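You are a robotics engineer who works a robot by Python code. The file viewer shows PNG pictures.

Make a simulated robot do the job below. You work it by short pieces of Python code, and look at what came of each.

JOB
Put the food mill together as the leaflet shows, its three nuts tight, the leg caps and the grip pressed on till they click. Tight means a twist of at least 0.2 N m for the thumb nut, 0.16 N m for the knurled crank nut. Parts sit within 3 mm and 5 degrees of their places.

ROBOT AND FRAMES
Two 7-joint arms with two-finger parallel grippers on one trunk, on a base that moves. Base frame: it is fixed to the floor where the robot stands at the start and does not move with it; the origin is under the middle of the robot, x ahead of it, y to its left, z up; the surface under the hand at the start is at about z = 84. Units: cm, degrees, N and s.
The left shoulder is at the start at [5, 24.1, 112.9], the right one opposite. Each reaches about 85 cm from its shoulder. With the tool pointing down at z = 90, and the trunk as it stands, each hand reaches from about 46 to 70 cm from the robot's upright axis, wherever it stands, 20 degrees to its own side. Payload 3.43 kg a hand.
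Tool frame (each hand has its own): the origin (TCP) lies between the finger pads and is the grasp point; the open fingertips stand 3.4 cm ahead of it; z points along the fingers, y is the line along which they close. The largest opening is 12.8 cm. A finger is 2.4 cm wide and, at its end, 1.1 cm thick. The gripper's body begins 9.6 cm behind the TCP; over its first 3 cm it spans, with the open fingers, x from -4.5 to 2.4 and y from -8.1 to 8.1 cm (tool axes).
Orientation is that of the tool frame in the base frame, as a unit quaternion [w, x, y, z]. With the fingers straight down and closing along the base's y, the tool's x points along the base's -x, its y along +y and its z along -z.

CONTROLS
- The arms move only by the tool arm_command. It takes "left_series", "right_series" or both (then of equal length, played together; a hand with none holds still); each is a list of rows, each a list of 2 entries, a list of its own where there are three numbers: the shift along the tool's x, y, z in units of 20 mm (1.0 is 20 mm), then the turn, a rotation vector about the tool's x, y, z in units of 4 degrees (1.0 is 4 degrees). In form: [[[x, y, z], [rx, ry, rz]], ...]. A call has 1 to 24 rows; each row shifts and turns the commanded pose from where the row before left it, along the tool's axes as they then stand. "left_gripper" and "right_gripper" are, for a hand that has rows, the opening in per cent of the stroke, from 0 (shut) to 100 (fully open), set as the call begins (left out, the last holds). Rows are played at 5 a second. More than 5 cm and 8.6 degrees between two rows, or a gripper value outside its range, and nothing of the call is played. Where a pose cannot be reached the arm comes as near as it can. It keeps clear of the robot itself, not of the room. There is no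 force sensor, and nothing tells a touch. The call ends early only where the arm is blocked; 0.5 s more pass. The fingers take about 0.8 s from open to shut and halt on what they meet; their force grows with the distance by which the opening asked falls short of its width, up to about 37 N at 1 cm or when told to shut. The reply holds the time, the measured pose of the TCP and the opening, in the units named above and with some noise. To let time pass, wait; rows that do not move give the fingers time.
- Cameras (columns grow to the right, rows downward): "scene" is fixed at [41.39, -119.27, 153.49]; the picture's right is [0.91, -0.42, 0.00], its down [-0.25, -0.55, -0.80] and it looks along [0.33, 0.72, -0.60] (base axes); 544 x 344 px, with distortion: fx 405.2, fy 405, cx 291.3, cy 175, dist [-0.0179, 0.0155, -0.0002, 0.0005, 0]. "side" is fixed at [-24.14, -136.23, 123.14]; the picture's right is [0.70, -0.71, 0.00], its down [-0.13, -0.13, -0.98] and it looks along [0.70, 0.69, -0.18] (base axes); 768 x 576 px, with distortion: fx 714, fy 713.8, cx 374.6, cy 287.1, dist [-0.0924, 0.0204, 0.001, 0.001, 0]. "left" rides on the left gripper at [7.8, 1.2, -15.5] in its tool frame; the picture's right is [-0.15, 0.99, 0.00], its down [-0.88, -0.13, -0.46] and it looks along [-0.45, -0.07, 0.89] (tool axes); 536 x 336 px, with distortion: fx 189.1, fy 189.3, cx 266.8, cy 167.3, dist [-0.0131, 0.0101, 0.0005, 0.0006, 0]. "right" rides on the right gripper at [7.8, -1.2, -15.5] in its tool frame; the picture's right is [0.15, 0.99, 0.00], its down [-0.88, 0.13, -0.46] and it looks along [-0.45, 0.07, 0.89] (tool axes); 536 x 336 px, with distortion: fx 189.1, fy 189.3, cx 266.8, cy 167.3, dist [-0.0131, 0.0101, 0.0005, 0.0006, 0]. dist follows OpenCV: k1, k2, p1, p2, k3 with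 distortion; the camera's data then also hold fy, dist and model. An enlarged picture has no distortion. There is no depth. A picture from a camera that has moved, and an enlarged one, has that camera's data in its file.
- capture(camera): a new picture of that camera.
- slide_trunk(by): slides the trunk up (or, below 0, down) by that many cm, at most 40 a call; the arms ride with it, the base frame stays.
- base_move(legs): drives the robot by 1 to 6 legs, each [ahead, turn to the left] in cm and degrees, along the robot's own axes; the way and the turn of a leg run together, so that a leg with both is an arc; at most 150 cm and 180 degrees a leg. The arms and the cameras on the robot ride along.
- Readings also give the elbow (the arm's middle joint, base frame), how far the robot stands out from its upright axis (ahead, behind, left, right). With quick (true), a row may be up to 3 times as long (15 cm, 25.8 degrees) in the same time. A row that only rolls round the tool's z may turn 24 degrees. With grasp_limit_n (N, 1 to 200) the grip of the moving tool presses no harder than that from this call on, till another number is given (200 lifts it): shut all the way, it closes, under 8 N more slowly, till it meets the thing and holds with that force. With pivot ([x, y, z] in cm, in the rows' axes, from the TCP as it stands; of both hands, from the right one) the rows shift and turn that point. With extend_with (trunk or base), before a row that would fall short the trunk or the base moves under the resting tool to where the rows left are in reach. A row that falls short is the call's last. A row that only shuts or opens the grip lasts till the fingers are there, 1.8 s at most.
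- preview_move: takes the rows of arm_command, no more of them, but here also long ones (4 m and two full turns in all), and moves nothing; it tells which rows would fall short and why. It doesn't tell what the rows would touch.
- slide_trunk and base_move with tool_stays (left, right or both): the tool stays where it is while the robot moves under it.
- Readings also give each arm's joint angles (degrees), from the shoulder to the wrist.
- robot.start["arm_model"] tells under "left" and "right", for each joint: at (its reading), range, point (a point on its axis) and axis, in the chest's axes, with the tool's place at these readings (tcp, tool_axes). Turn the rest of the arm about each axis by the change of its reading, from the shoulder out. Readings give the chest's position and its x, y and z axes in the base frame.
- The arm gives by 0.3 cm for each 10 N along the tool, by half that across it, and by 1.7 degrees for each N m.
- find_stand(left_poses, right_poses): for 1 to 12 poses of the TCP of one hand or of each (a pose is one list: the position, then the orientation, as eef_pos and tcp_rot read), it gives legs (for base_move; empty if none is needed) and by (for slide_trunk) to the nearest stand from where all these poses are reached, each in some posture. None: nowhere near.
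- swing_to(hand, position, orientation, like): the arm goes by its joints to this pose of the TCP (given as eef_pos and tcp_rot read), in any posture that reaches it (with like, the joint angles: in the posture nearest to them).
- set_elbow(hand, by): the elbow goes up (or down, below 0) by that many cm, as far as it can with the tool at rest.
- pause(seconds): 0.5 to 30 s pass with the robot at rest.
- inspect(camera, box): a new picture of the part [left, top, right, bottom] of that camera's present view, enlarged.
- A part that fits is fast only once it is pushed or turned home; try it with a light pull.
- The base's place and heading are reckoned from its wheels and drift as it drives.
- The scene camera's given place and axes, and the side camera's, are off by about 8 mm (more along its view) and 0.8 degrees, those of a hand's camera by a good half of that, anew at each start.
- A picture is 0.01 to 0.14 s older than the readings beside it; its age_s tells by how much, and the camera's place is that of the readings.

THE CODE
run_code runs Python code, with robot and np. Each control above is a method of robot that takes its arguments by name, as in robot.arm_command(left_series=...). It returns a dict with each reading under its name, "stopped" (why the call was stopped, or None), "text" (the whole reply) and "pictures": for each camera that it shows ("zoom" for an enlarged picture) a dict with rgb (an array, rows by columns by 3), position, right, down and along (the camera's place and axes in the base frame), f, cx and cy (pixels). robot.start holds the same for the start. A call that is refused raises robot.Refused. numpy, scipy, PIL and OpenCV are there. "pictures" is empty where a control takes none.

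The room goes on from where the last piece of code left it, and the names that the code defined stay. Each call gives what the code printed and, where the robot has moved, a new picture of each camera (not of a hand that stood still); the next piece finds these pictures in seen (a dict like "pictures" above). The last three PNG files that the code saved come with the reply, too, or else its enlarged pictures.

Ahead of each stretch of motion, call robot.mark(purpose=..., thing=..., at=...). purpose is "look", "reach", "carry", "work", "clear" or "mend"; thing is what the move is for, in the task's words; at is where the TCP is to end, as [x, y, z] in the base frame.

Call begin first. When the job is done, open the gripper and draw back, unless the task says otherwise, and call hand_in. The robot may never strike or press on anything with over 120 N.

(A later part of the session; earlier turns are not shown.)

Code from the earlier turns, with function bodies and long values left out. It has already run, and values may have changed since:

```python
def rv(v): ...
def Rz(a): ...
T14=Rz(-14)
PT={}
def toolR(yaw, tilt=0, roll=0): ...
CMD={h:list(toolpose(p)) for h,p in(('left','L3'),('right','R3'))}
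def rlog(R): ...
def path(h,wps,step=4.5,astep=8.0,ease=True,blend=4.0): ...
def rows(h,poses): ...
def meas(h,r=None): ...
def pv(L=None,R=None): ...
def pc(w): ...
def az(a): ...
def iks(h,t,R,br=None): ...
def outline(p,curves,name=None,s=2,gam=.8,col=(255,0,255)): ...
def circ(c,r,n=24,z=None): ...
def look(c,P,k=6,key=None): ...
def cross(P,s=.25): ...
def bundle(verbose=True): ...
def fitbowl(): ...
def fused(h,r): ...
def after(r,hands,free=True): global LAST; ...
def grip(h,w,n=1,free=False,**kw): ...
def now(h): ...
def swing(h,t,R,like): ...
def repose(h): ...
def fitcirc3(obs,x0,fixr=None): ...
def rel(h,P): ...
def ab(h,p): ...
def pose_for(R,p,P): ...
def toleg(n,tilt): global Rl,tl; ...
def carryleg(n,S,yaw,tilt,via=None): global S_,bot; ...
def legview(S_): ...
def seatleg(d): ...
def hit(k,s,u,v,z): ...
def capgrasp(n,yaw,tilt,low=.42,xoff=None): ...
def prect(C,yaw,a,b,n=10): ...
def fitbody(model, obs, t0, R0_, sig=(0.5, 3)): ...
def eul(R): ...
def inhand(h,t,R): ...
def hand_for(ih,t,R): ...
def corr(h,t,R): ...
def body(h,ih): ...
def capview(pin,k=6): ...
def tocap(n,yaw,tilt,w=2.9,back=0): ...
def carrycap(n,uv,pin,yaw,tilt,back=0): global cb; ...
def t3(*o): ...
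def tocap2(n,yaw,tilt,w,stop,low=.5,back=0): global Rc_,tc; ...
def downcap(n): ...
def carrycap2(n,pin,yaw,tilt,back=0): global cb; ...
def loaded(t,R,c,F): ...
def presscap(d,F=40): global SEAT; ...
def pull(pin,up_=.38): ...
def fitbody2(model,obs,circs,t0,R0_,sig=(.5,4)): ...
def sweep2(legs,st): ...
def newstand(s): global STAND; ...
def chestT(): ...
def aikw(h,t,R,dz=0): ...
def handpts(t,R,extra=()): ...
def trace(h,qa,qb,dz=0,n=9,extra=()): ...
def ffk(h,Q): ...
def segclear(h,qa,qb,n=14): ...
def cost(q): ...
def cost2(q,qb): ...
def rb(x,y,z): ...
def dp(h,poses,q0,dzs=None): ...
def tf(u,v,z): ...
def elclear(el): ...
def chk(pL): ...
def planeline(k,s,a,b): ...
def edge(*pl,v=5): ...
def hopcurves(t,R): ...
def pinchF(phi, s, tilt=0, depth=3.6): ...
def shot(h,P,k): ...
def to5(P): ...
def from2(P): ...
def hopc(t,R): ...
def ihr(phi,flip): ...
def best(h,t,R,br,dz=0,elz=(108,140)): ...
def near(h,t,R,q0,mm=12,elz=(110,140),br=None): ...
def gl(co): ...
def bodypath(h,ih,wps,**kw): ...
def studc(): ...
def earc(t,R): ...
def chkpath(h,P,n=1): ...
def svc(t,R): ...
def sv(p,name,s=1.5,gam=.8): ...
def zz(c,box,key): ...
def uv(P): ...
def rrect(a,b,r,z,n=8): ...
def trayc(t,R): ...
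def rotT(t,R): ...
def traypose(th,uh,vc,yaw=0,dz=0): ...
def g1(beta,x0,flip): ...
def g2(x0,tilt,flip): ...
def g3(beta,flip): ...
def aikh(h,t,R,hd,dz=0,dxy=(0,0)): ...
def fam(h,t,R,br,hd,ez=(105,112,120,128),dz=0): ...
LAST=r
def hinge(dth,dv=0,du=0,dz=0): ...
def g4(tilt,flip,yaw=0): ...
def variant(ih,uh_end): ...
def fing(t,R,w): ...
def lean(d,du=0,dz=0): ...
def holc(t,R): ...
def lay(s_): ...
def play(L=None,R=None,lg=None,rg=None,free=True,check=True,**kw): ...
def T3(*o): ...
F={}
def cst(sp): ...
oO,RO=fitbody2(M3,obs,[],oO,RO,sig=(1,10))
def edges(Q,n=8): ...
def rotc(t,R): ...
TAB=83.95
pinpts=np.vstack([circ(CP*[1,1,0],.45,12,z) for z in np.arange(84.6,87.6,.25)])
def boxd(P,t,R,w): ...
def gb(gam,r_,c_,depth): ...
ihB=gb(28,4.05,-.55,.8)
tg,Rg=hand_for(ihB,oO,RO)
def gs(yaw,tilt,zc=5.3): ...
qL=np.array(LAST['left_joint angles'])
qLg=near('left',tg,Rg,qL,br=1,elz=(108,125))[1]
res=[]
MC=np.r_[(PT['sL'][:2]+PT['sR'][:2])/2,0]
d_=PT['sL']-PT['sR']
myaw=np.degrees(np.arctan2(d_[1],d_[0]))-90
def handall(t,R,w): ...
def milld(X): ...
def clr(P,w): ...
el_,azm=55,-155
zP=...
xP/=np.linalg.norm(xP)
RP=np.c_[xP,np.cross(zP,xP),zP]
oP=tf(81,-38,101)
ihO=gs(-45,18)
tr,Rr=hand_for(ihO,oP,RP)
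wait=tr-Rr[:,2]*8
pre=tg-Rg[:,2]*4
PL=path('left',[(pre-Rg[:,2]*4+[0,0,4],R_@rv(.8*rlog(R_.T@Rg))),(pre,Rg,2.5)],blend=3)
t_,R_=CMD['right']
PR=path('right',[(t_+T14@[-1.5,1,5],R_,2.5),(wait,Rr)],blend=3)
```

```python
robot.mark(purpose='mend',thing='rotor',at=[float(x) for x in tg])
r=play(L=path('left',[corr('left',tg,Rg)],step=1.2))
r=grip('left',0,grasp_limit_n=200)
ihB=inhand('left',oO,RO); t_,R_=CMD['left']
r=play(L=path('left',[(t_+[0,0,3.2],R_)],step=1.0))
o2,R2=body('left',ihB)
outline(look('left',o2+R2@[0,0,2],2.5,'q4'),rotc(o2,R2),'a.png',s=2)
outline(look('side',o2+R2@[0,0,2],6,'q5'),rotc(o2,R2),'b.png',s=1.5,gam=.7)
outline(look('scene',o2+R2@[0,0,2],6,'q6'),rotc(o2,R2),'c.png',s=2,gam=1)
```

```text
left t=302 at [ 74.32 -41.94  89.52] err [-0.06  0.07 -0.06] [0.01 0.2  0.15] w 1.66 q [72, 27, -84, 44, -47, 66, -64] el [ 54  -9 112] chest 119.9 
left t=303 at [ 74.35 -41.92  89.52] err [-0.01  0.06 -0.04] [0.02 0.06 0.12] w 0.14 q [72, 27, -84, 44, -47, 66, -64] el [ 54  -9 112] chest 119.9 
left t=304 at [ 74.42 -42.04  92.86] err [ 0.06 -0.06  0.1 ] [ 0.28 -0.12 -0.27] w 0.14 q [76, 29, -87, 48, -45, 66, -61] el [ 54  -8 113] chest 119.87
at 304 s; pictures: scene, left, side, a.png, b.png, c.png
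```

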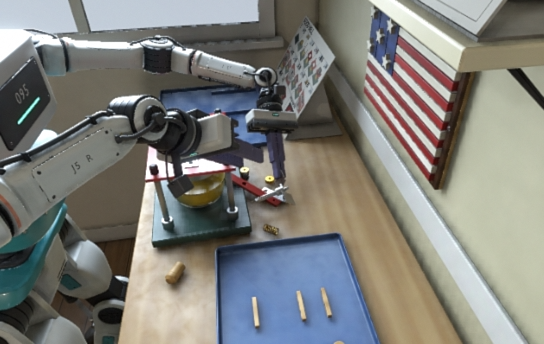

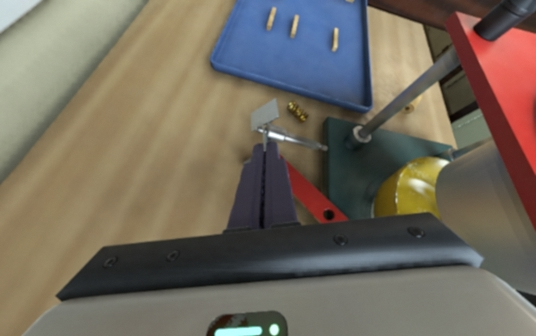

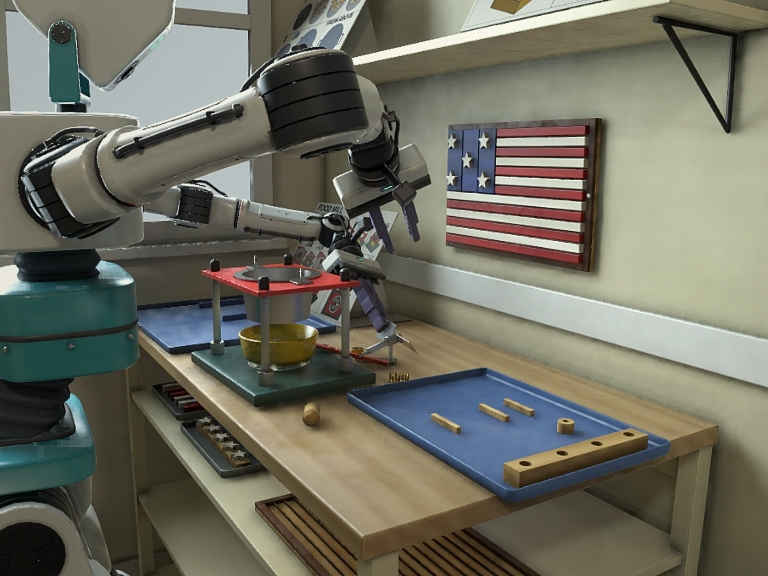

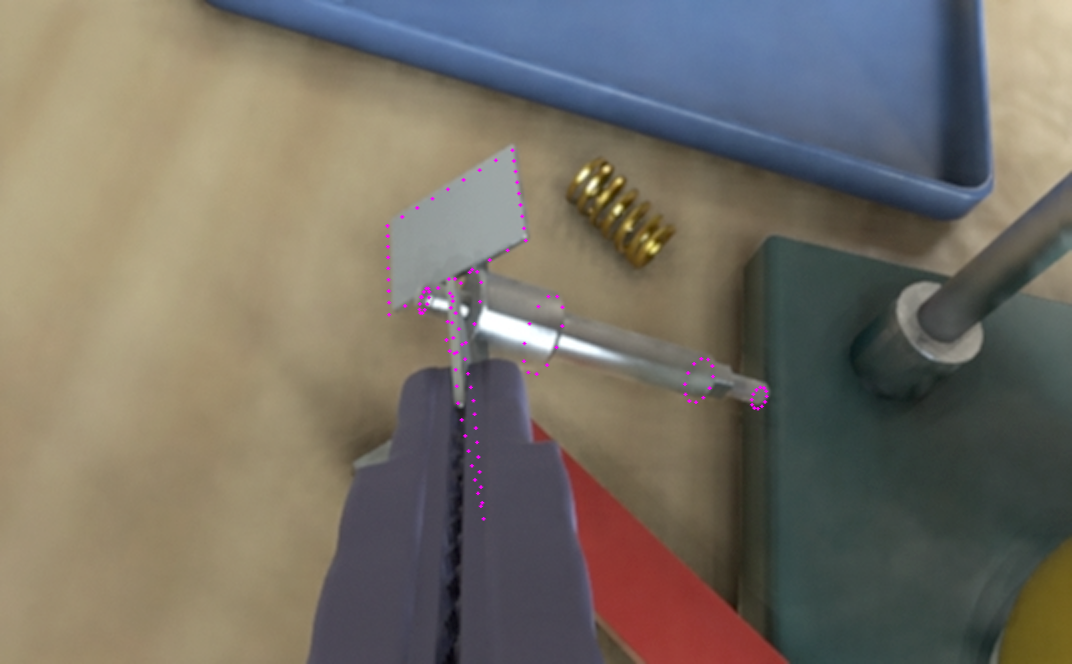

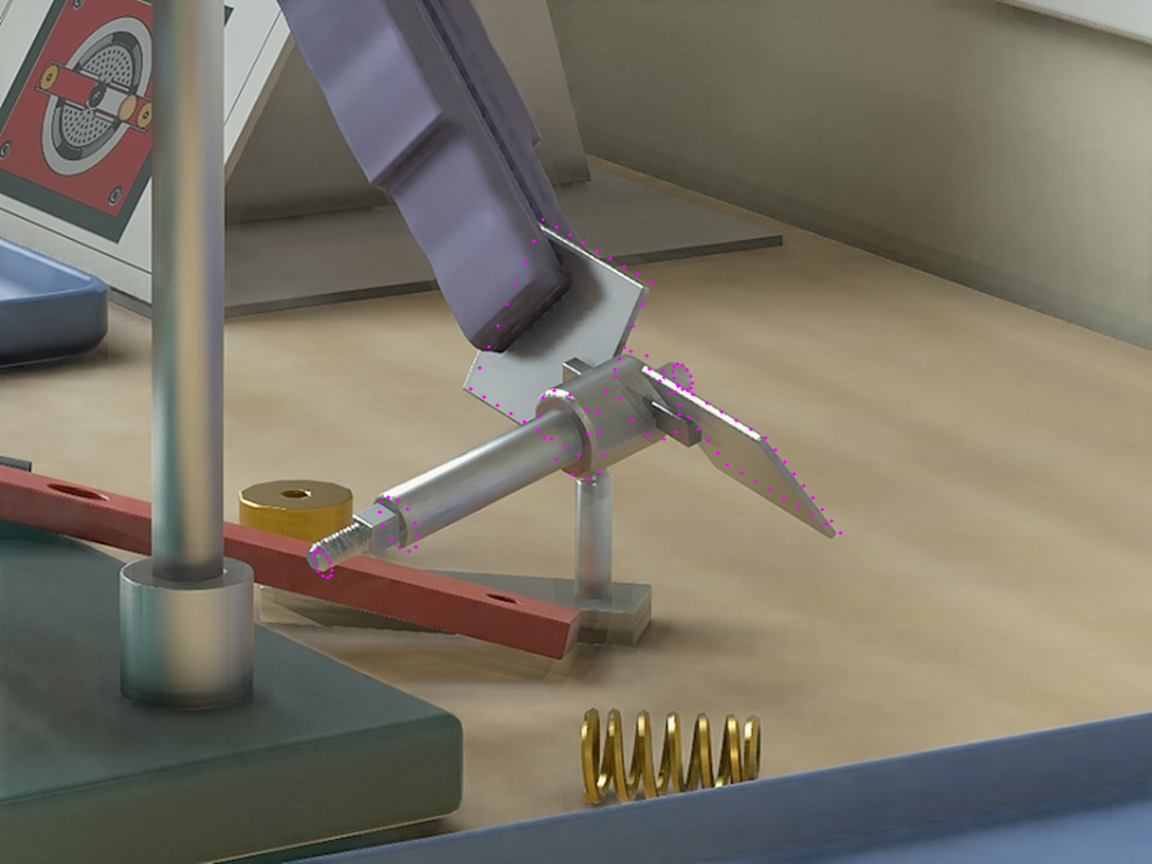

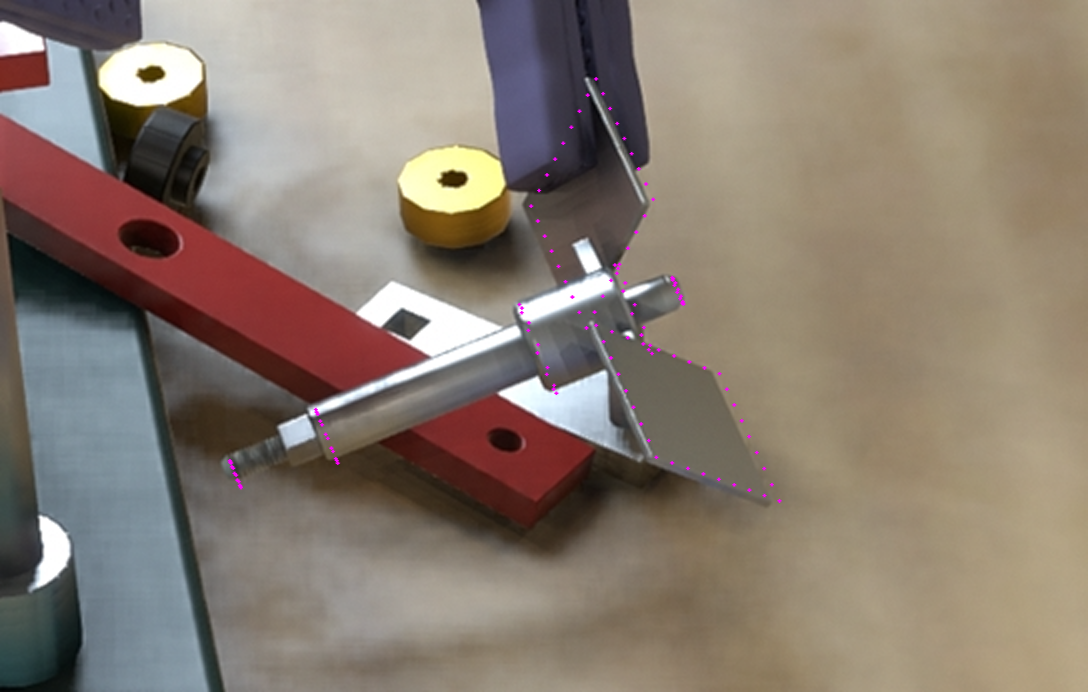

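```python
PL,PB=bodypath('left',ihB,[(oP,RP)],astep=6,step=2.5)
clr(PL,.2); print([milld(np.vstack(rotc(t,R))).min().round(1) for t,R in PB])
robot.mark(purpose='mend',thing='rotor',at=[float(x) for x in PL[-1][0]])
r=play(L=PL)
o2,R2=body('left',ihB)
outline(look('right',o2+R2@[0,0,4],2.5,'q7'),rotc(o2,R2),'a.png',s=2)
outline(look('side',o2+R2@[0,0,4],6,'q5'),rotc(o2,R2),'b.png',s=1.5,gam=.7)
outline(look('scene',o2+R2@[0,0,4],6,'q6'),rotc(o2,R2),'c.png',s=2,gam=1)
```

```text
mill gap [2.8, 3.0, 3.1, 3.2, 3.4, 3.8, 4.3, 4.9, 5.4, 5.6, 5.8, 5.5, 5.3, 5.1] low 89.7
[2.1, 3.6, 3.5, 3.4, 3.6, 4.0, 4.2, 3.8, 4.1, 4.9, 6.0, 6.8, 6.2, 6.1]
left t=307 at [ 69.85 -49.79 101.08] err [-0.12  0.05  0.04] [-0.2  -0.25 -0.04] w 0.14 q [65, 24, -74, 46, -17, 69, -14] el [ 53 -10 108] chest 119.87
at 307 s; pictures: scene, left, side, a.png, b.png, c.png
```

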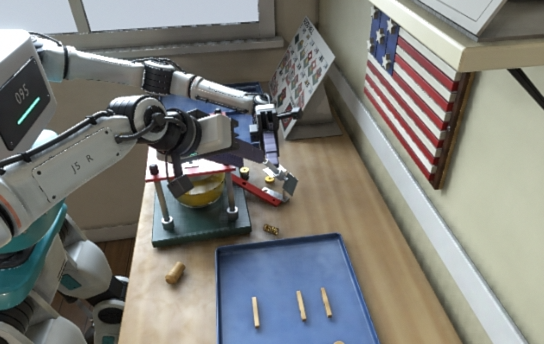

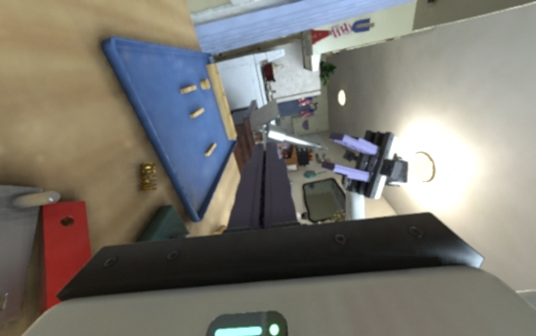

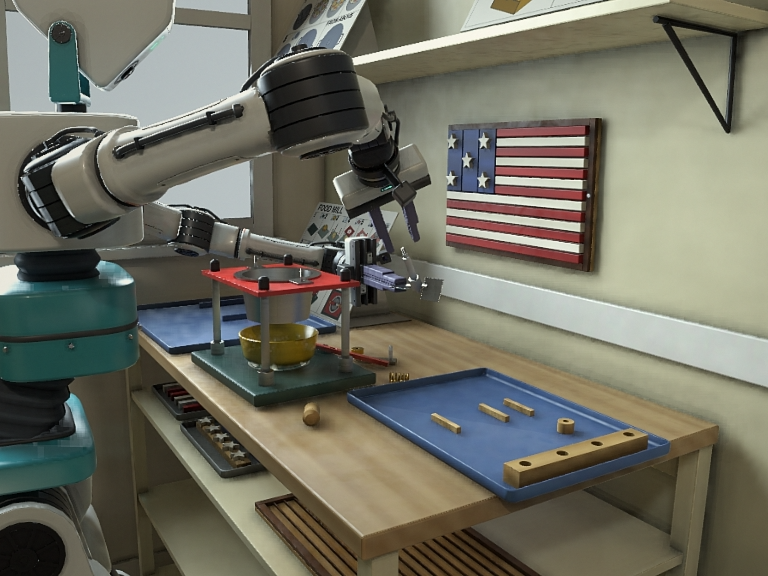

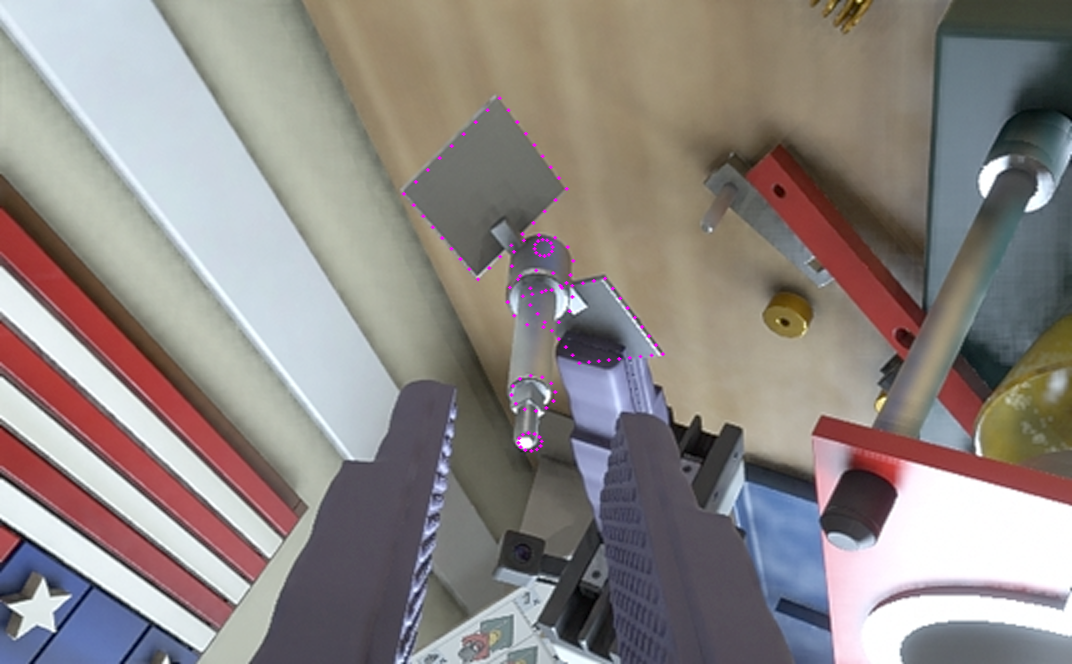

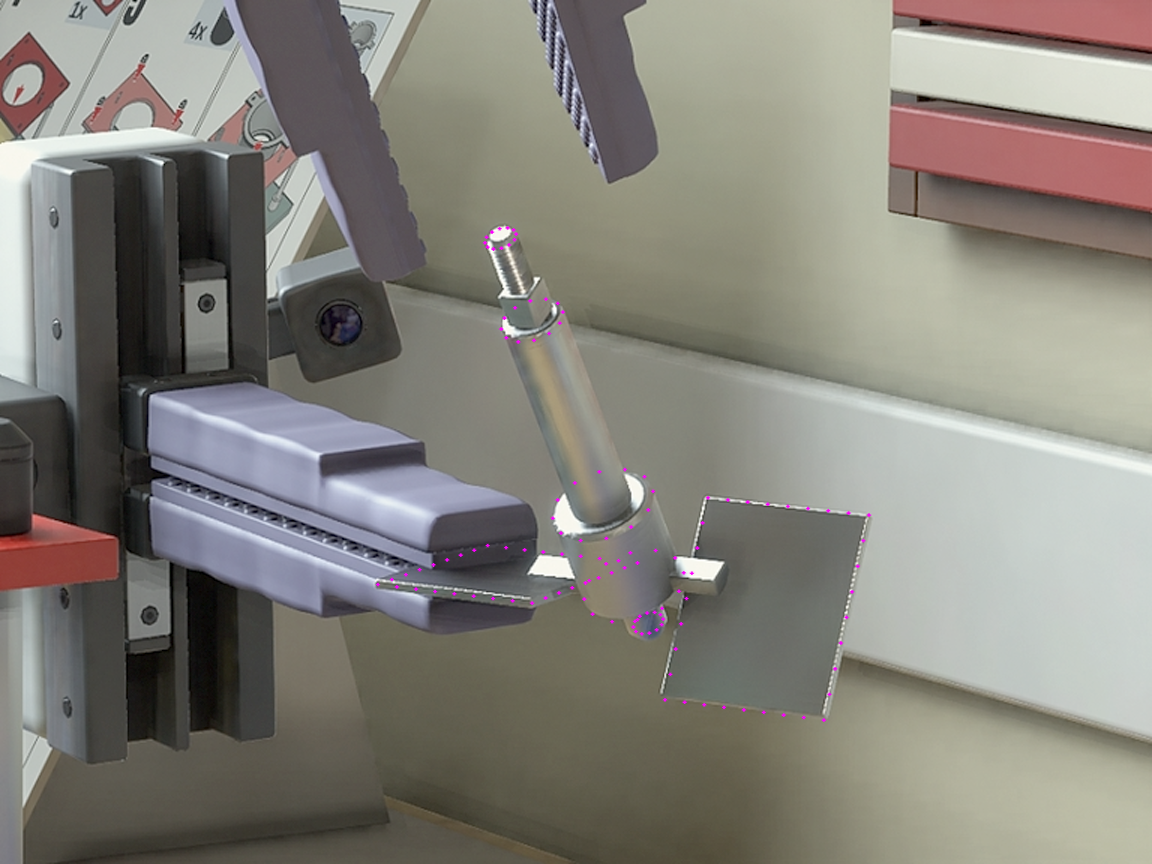

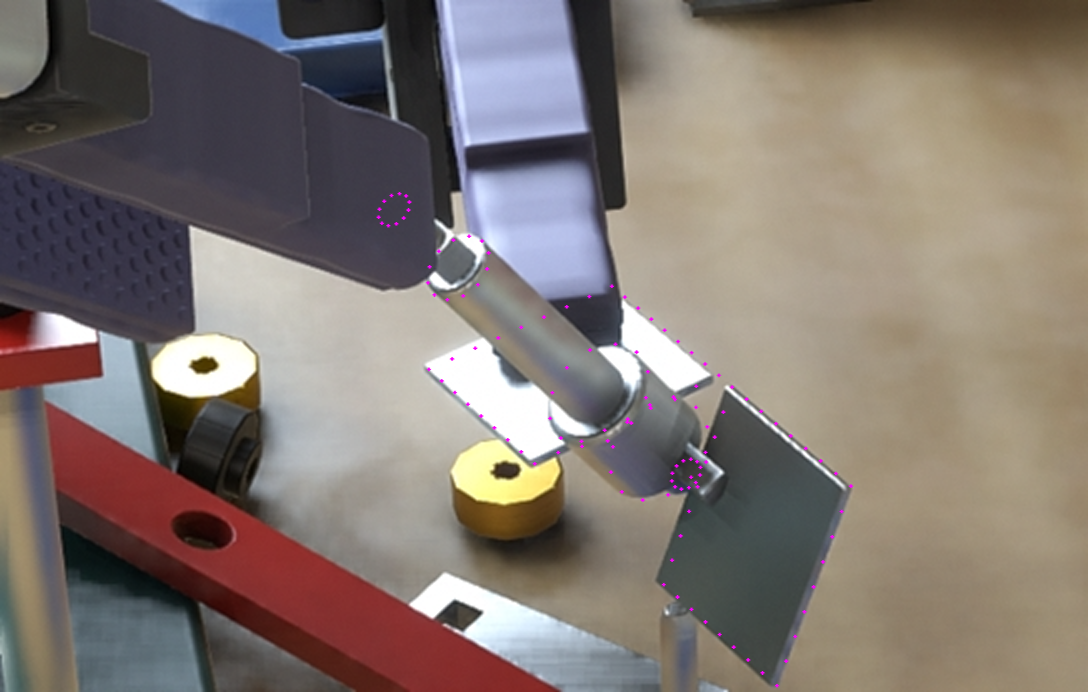

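```python
ihO=gs(-45,18,4.8); tr,Rr=hand_for(ihO,o2,R2)
robot.mark(purpose='mend',thing='rotor',at=[float(x) for x in tr])
r=play(R=path('right',[corr('right',tr,Rr)],step=2.0),rg=pc(2.6))
e=Rr.T@(now('right')[0]-tr); print(e)
r=grip('right',0,grasp_limit_n=200)
assert 0.95<r['right_gripper_width']<1.25
ihO=inhand('right',o2,R2)
t_,R_=CMD['left']
r=grip('left',1.6)
r=play(L=path('left',[(t_-R_[:,2]*4.5,R_)],step=2))
repose('right'); o2,R2=body('right',ihO)
outline(look('right',o2+R2@[0,0,3],2.5,'q7'),rotc(o2,R2),'a.png',s=2)
outline(look('side',o2+R2@[0,0,3],6,'q5'),rotc(o2,R2),'b.png',s=1.5,gam=.7)
outline(look('left',o2+R2@[0,0,3],3,'q6'),rotc(o2,R2),'c.png',s=2,gam=.8)
```

```text
right t=309 at [ 65.04 -57.69 106.48] err [0.   0.01 0.  ] [0.13 0.22 0.11] w 2.53 q [107, 43, -108, 105, 81, -34, -7] el [ 26 -85 127] chest 119.87 
[-0.04  0.    0.03]
right t=310 at [ 65.04 -57.69 106.47] err [ 0.    0.   -0.01] [0.08 0.14 0.09] w 1.09 q [107, 43, -108, 105, 81, -34, -7] el [ 26 -84 126] chest 119.87 
left t=311 at [ 69.88 -49.78 101.04] err [-0.04  0.04 -0.01] [-0.18 -0.2  -0.08] w 1.61 q [65, 24, -74, 46, -17, 69, -15] el [ 53 -10 108] chest 119.87 
left t=312 at [ 71.18 -45.47 101.21] err [-0.06  0.05  0.05] [-0.13 -0.23 -0.08] w 1.61 q [65, 27, -73, 44, -17, 74, -15] el [ 52  -9 109] chest 119.87
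at 312 s; pictures: scene, right, left, side, a.png, b.png, c.png
```

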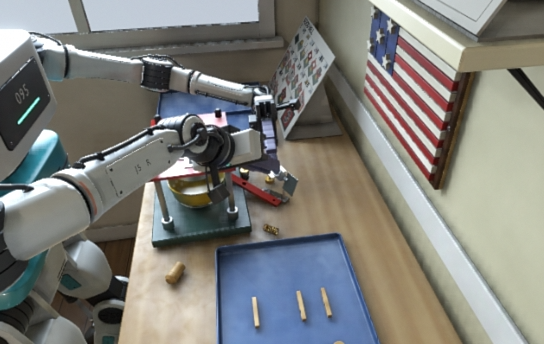

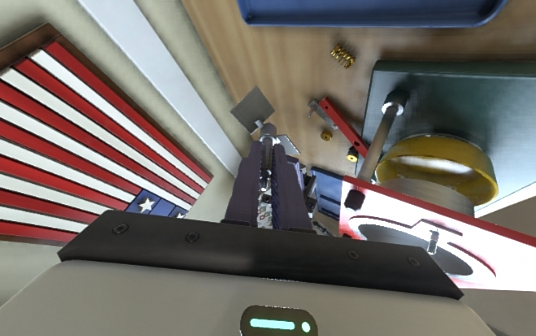

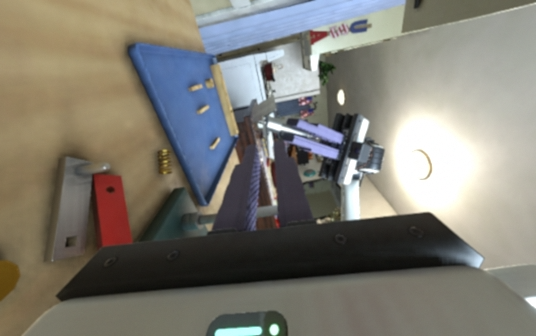

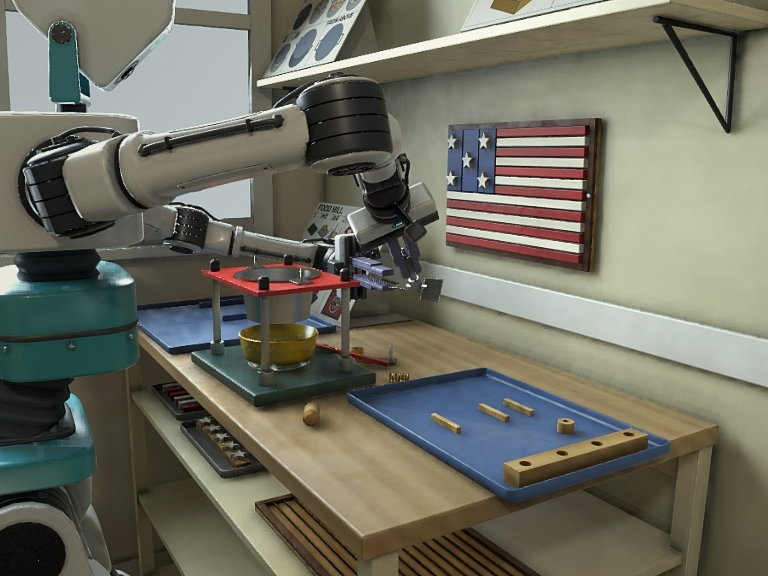

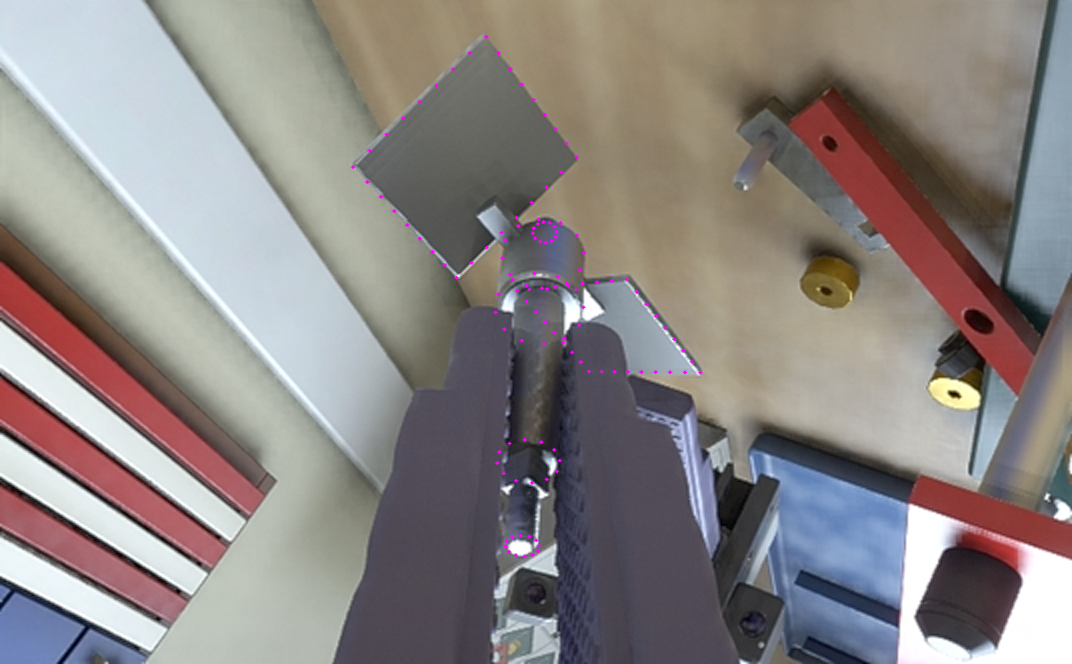

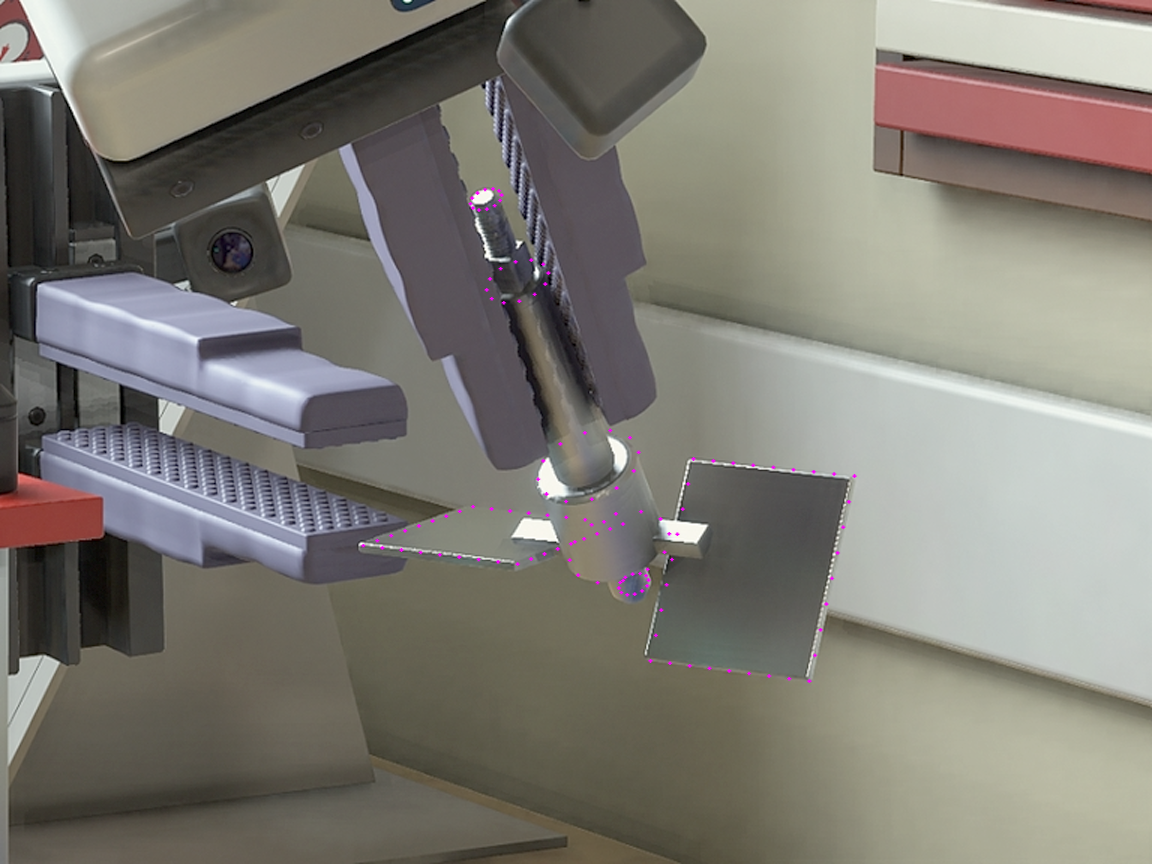

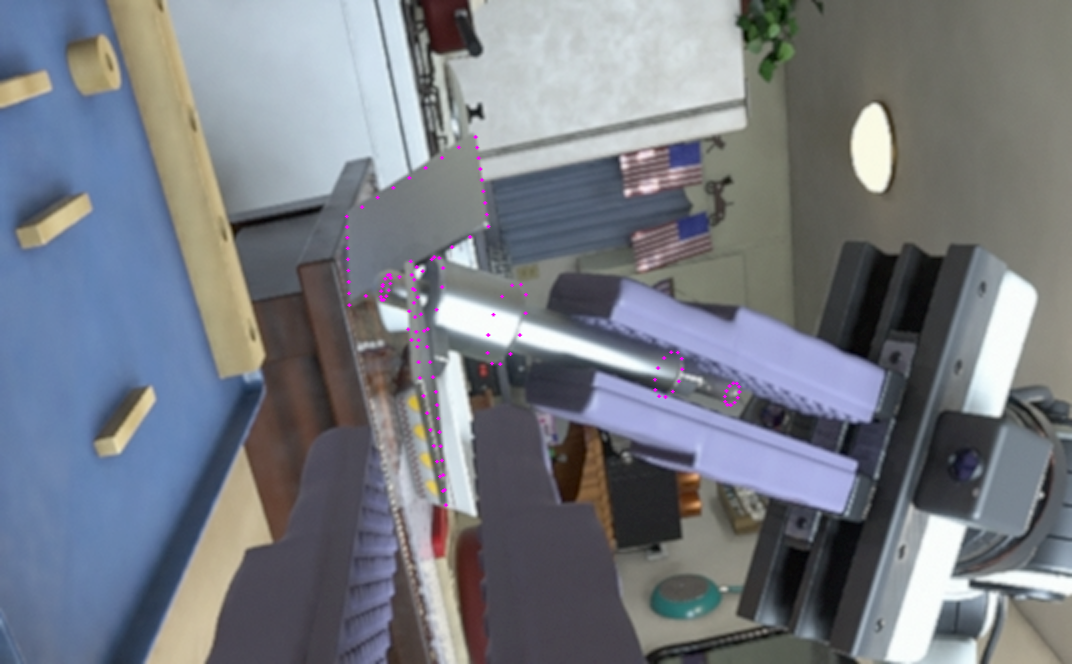

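```python
SH=PT['svh2'].copy(); print(uv(SH)); Rf=Rz(myaw+90)
PR,PB=bodypath('right',ihO,[(np.r_[o2[:2]+[-1.5,0.3],109.5],R2@rv(.55*rlog(R2.T@Rf))),(np.r_[SH[:2],109],Rf),(np.r_[SH[:2],99.1],Rf,2.0)],blend=3.5,step=3.5,astep=6)
clr(PR,1.1); lf=handall(*now('left'),1.6)
print([min(milld(np.vstack(rotc(t,R))).min(),9).round(1) for t,R in PB]); print([np.linalg.norm(np.vstack(rotc(t,R))[:,None]-lf,axis=2).min().round(1) for t,R in PB][:9])
robot.mark(purpose='carry',thing='rotor',at=[float(x) for x in PR[-1][0]])
r=play(R=PR)
o2,R2=body('right',ihO); print(o2,eul(R2),SH)
outline(look('right',SH+[0,0,2],3.5,'q7'),rotc(o2,R2)+[circ(SH*[1,1,0],.97,16,SH[2]),circ(SH*[1,1,0],.35,10,SH[2])],'a.png',s=2,gam=.6)
outline(look('side',SH+[0,0,7],6,'q5'),rotc(o2,R2)[3:5]+studc(),'b.png',s=1.5,gam=.7)
```

```text
[[ 61.71 -22.06  97.04]]
mill gap [7.2, 8.0, 9.2, 9.8, 9.2, 8.1, 8.0, 8.3, 8.8, 9.5, 9.7, 8.5, 6.7, 4.7, 2.8, 0.9, 0.0] low 102.4
[5.8, 5.9, 6.9, 7.3, 7.0, 4.9, 3.5, 3.4, 4.4, 3.7, 4.2, 3.9, 2.1, 0.2, 0.0, 0.0, 0.0]
[2.6, 2.7, 3.8, 5.1, 5.6, 5.9, 7.0, 8.7, 8.8]
right t=316 at [ 53.96 -36.62 105.96] err [-0.02  0.08 -0.1 ] [ 0.2  -0.15  0.38] w 1.09 q [122, 4, -107, 98, 109, -59, 38] el [ 35 -67 136] chest 119.85 
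[ 54.53 -36.22  99.  ] [78.5  -0.23 -0.11] [ 54.54 -36.33  97.04]
at 316 s; pictures: scene, right, side, a.png, b.png
```

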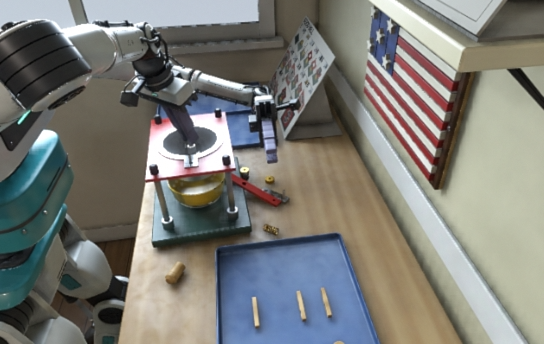

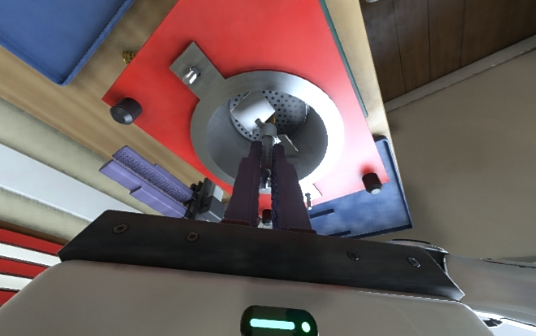

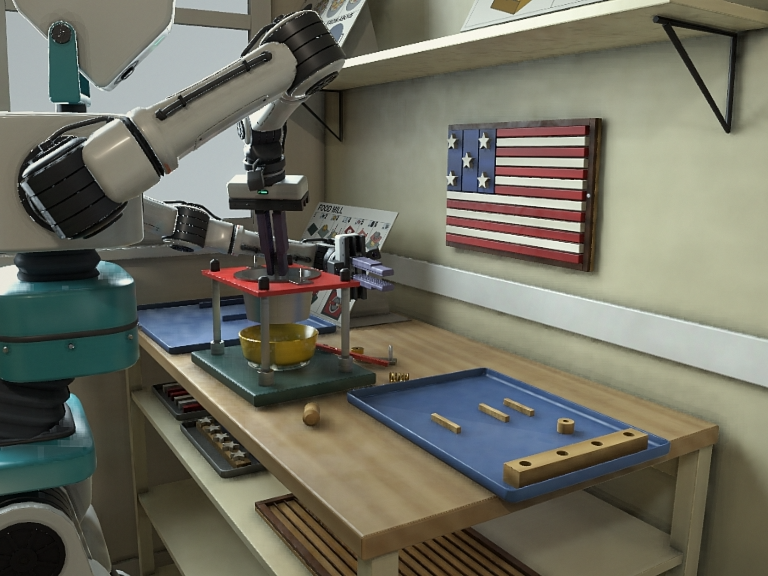

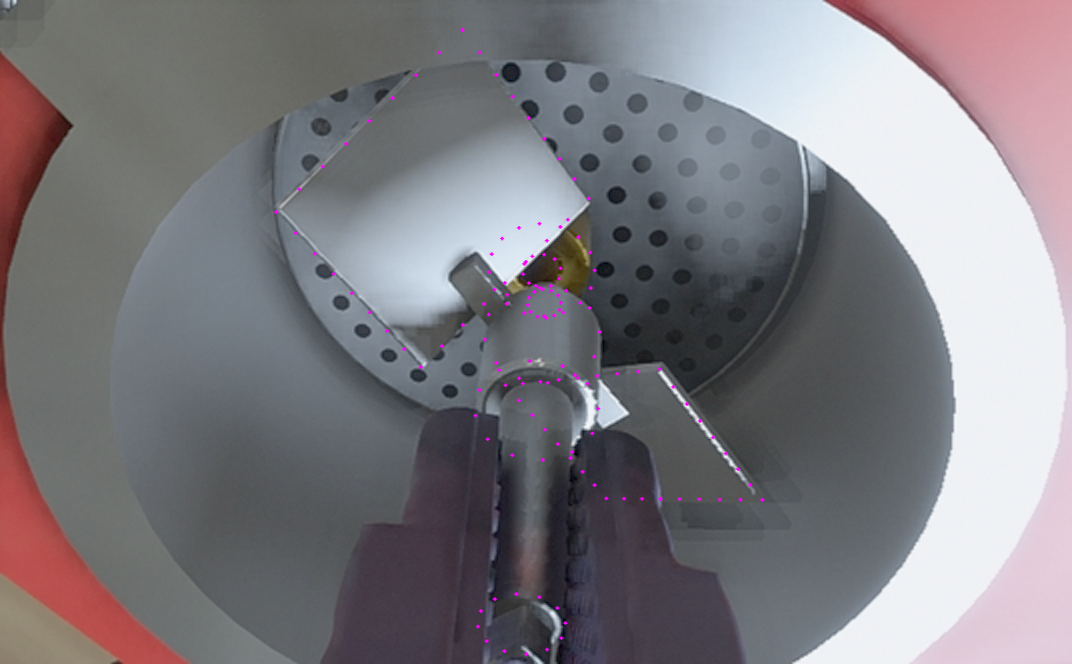

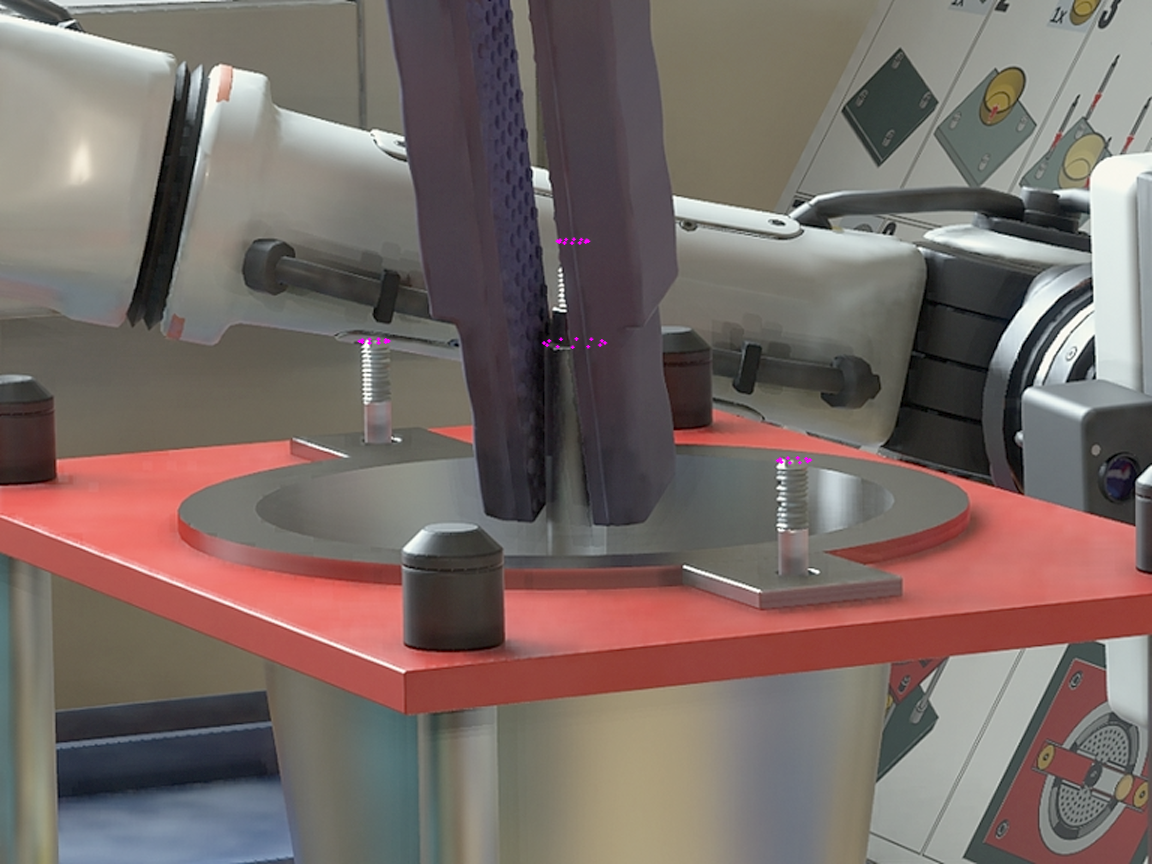

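```python
t1,R1=corr('right',*hand_for(ihO,np.r_[SH[:2],98.6],Rf)); t2,_=corr('right',*hand_for(ihO,np.r_[SH[:2],97.6],Rf)); t3_,_=corr('right',*hand_for(ihO,np.r_[.4*SH[:2]+.6*MC[:2],97.02],Rf))
robot.mark(purpose='carry',thing='rotor',at=[float(x) for x in t3_])
r=play(R=path('right',[(t1,R1,.4),(t2,R1,.3),(t3_,R1,.3)],blend=0,ease=False),free=False)
o2,R2=body('right',ihO); print(o2,eul(R2),MC)
outline(look('right',SH+[0,0,2],3.5,'q7'),rotc(o2,R2)+[circ(SH*[1,1,0],.97,16,SH[2])],'a.png',s=2,gam=.6)
outline(look('side',SH+[0,0,7],6,'q5'),rotc(o2,R2)[3:5]+studc(),'b.png',s=1.5,gam=.7)
```

```text
right t=318 at [ 53.87 -36.72 104.03] err [-0.01  0.02 -0.01] [ 0.19 -0.25  0.09] w 1.09 q [120, 4, -108, 99, 107, -57, 40] el [ 35 -67 135] chest 119.85 
[ 54.45 -36.35  97.07] [77.98 -0.1  -0.14] [ 54.35 -36.33   0.  ]
at 317 s; pictures: scene, right, side, a.png, b.png
```

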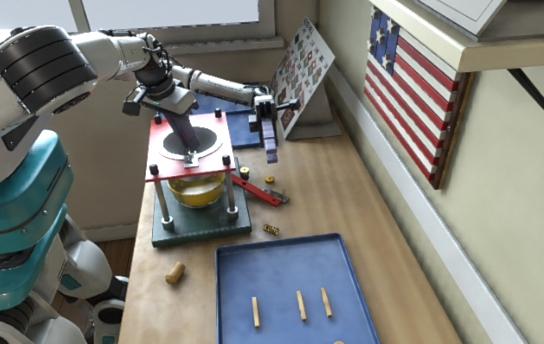

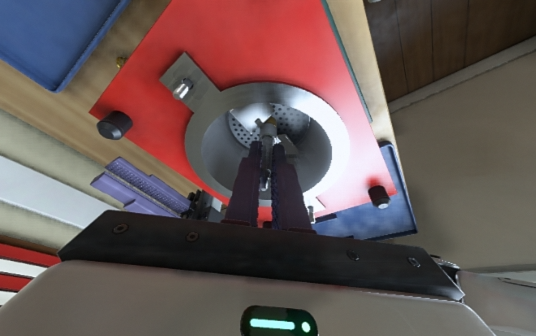

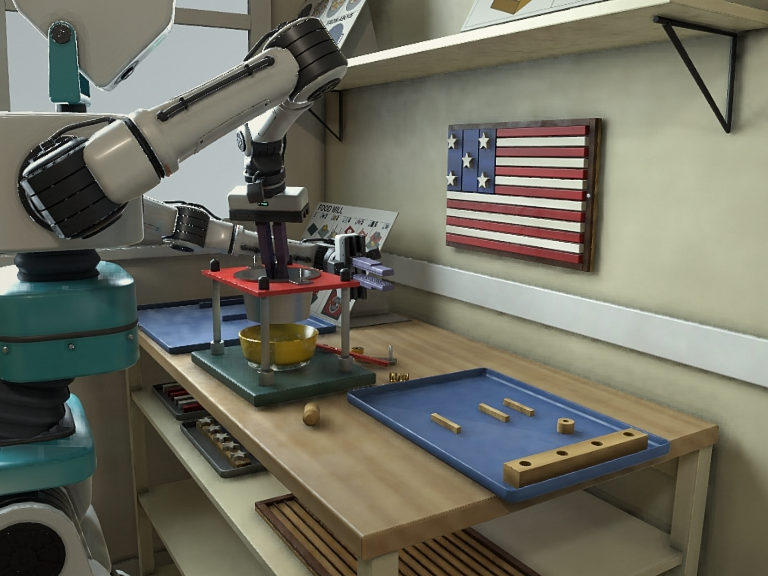

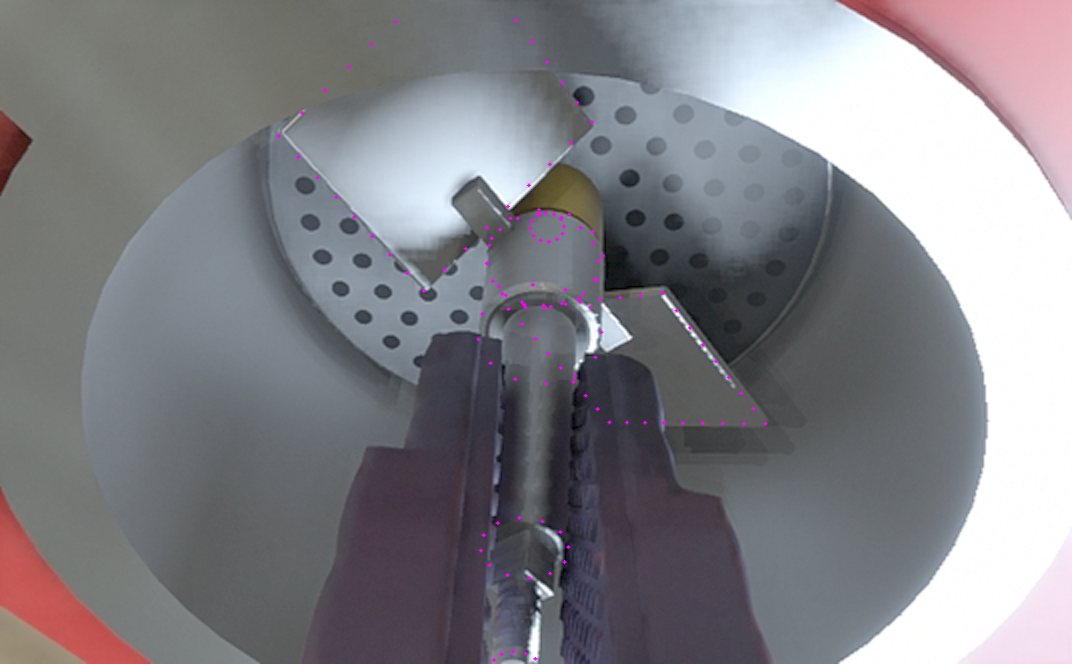

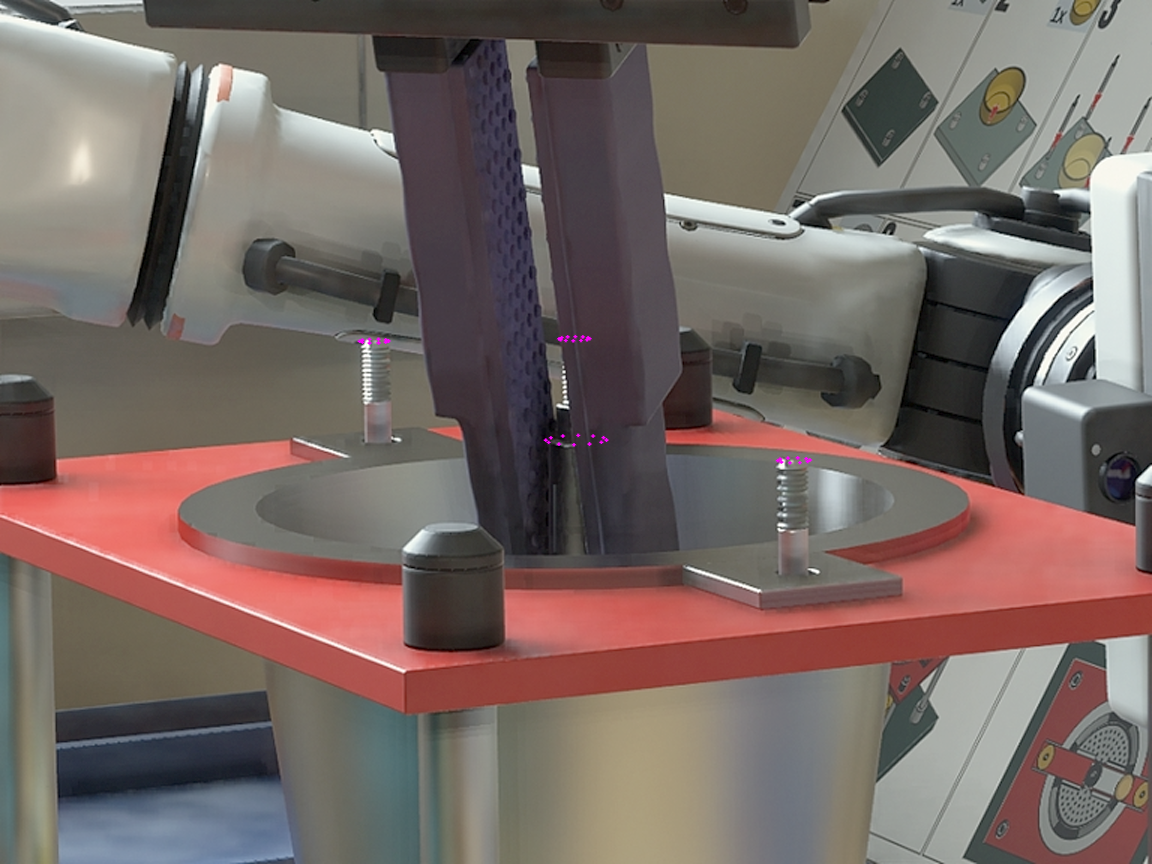

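```python
F['sprA']=T3(('q1',2,194,350),('q3',1.5,759,608)); F['sprB']=T3(('q1',2,199,497),('q3',1.5,922,611))
cS=(F['sprA']+F['sprB'])/2; cS[2]=TAB+.95; aS=F['sprA']-F['sprB']; aS[2]=0; aS/=np.linalg.norm(aS); yawS=np.degrees(np.arctan2(aS[1],aS[0])); print(uv(cS),yawS)
RS=np.c_[[0,0,1.],np.cross(aS,[0,0,1.]),aS]; print(np.linalg.det(RS))
Rg=toolR(yawS,0); tg=cS-aS*1.1; tg[2]=TAB+.2+3.4; hov=tg+[0,0,3.5]
t_,R_=CMD['right']
PR=path('right',[(t_-R_[:,2]*8.5,R_,2.5),(tf(75,-41,112),R_@rv(.7*rlog(R_.T@Rg))),(hov+[0,0,6],Rg),(hov,Rg,3)],blend=3); clr(PR,3.4); chkpath('right',PR,4)
aP=T14@np.array([np.cos(np.radians(50))*np.cos(np.radians(100)),np.cos(np.radians(50))*np.sin(np.radians(100)),np.sin(np.radians(50))]); cP=tf(74,-35,112)
xL=-T14[:,0]+aP*(T14[:,0]@aP); xL/=np.linalg.norm(xL); RLp=np.c_[xL,np.cross(-aP,xL),-aP]
tl_,Rl_=CMD['left']; tw=tf(76,-13,118)
PL=path('left',[(tl_+T14@[0,7,7],Rl_@rv(.3*rlog(Rl_.T@RLp))),(tw,RLp)],blend=3); clr(PL,3.4); chkpath('left',PL,4)
n_=max(len(PL),len(PR)); print(len(PL),len(PR))
print([np.linalg.norm(handall(*PL[min(i,len(PL)-1)],3.4)[:,None]-handall(*PR[min(i,len(PR)-1)],3.4),axis=2).min().round() for i in range(n_)])
```

```text
[[ 78.05 -37.05  84.9 ]] 128.08571339931206
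1.0
mill gap [0.0, 1.7, 4.6, 4.9, 4.8, 3.8, 3.9, 4.5, 4.5, 5.5, 7.1, 7.2, 6.0, 6.4, 6.2, 4.4, 3.6, 3.7] low 87.6
[ 53.5 -37.  105.3] low 101.7 ([121, 5, -106, 99, 108, -59, 40], array([ 35., -67., 135.]))
[ 54.4 -42.9 112.1] low 108.2 ([124, 14, -102, 95, 118, -70, 10], array([ 32., -72., 136.]))
[ 59.6 -52.2 112. ] low 108.0 ([119, 16, -105, 77, 121, -81, -41], array([ 33., -73., 134.]))
[ 64.7 -57.  105.8] low 102.1 ([111, 9, -111, 57, 119, -85, -85], array([ 37., -70., 130.]))
[ 67.4 -55.7  92.4] low 89.0 ([94, 0, -111, 44, 108, -79, -104], array([ 40., -66., 121.]))
[ 67.4 -55.7  91.1] low 87.6 ([92, 0, -111, 43, 107, -78, -104], array([ 40., -66., 120.]))
mill gap [5.8, 6.3, 6.9, 7.1, 7.3, 7.4, 7.5, 7.5, 7.5, 7.5, 7.5, 7.6, 7.7, 7.9, 8.1, 8.5, 8.9, 9.3, 9.4, 9.5, 9.7, 10.0, 10.4, 10.7] low 93.5
[ 71.3 -45.  101.7] low 93.5 ([68, 27, -77, 41, -14, 77, -19], array([ 53.,  -9., 110.]))
[ 72.3 -41.  105.8] low 98.0 None
[ 72.6 -38.  109.1] low 103.5 None
[ 72.1 -36.  111.6] low 108.6 None
[ 71.5 -34.1 114.1] low 108.2 ([96, 31, -77, 43, -51, 103, -112], array([ 54.,  -7., 123.]))
[ 70.9 -32.2 116.5] low 109.1 ([98, 42, -75, 65, -57, 93, -129], array([ 53.,  -1., 124.]))
[ 70.6 -31.  118. ] low 110.5 ([99, 49, -74, 76, -60, 86, -141], array([ 51.,   2., 124.]))
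24 18
[14.0, 14.0, 14.0, 12.0, 10.0, 10.0, 10.0, 11.0, 12.0, 14.0, 15.0, 15.0, 11.0, 9.0, 8.0, 8.0, 10.0, 12.0, 13.0, 14.0, 14.0, 15.0, 15.0, 15.0]
at 317 s; pictures: none, as the robot has not moved
```

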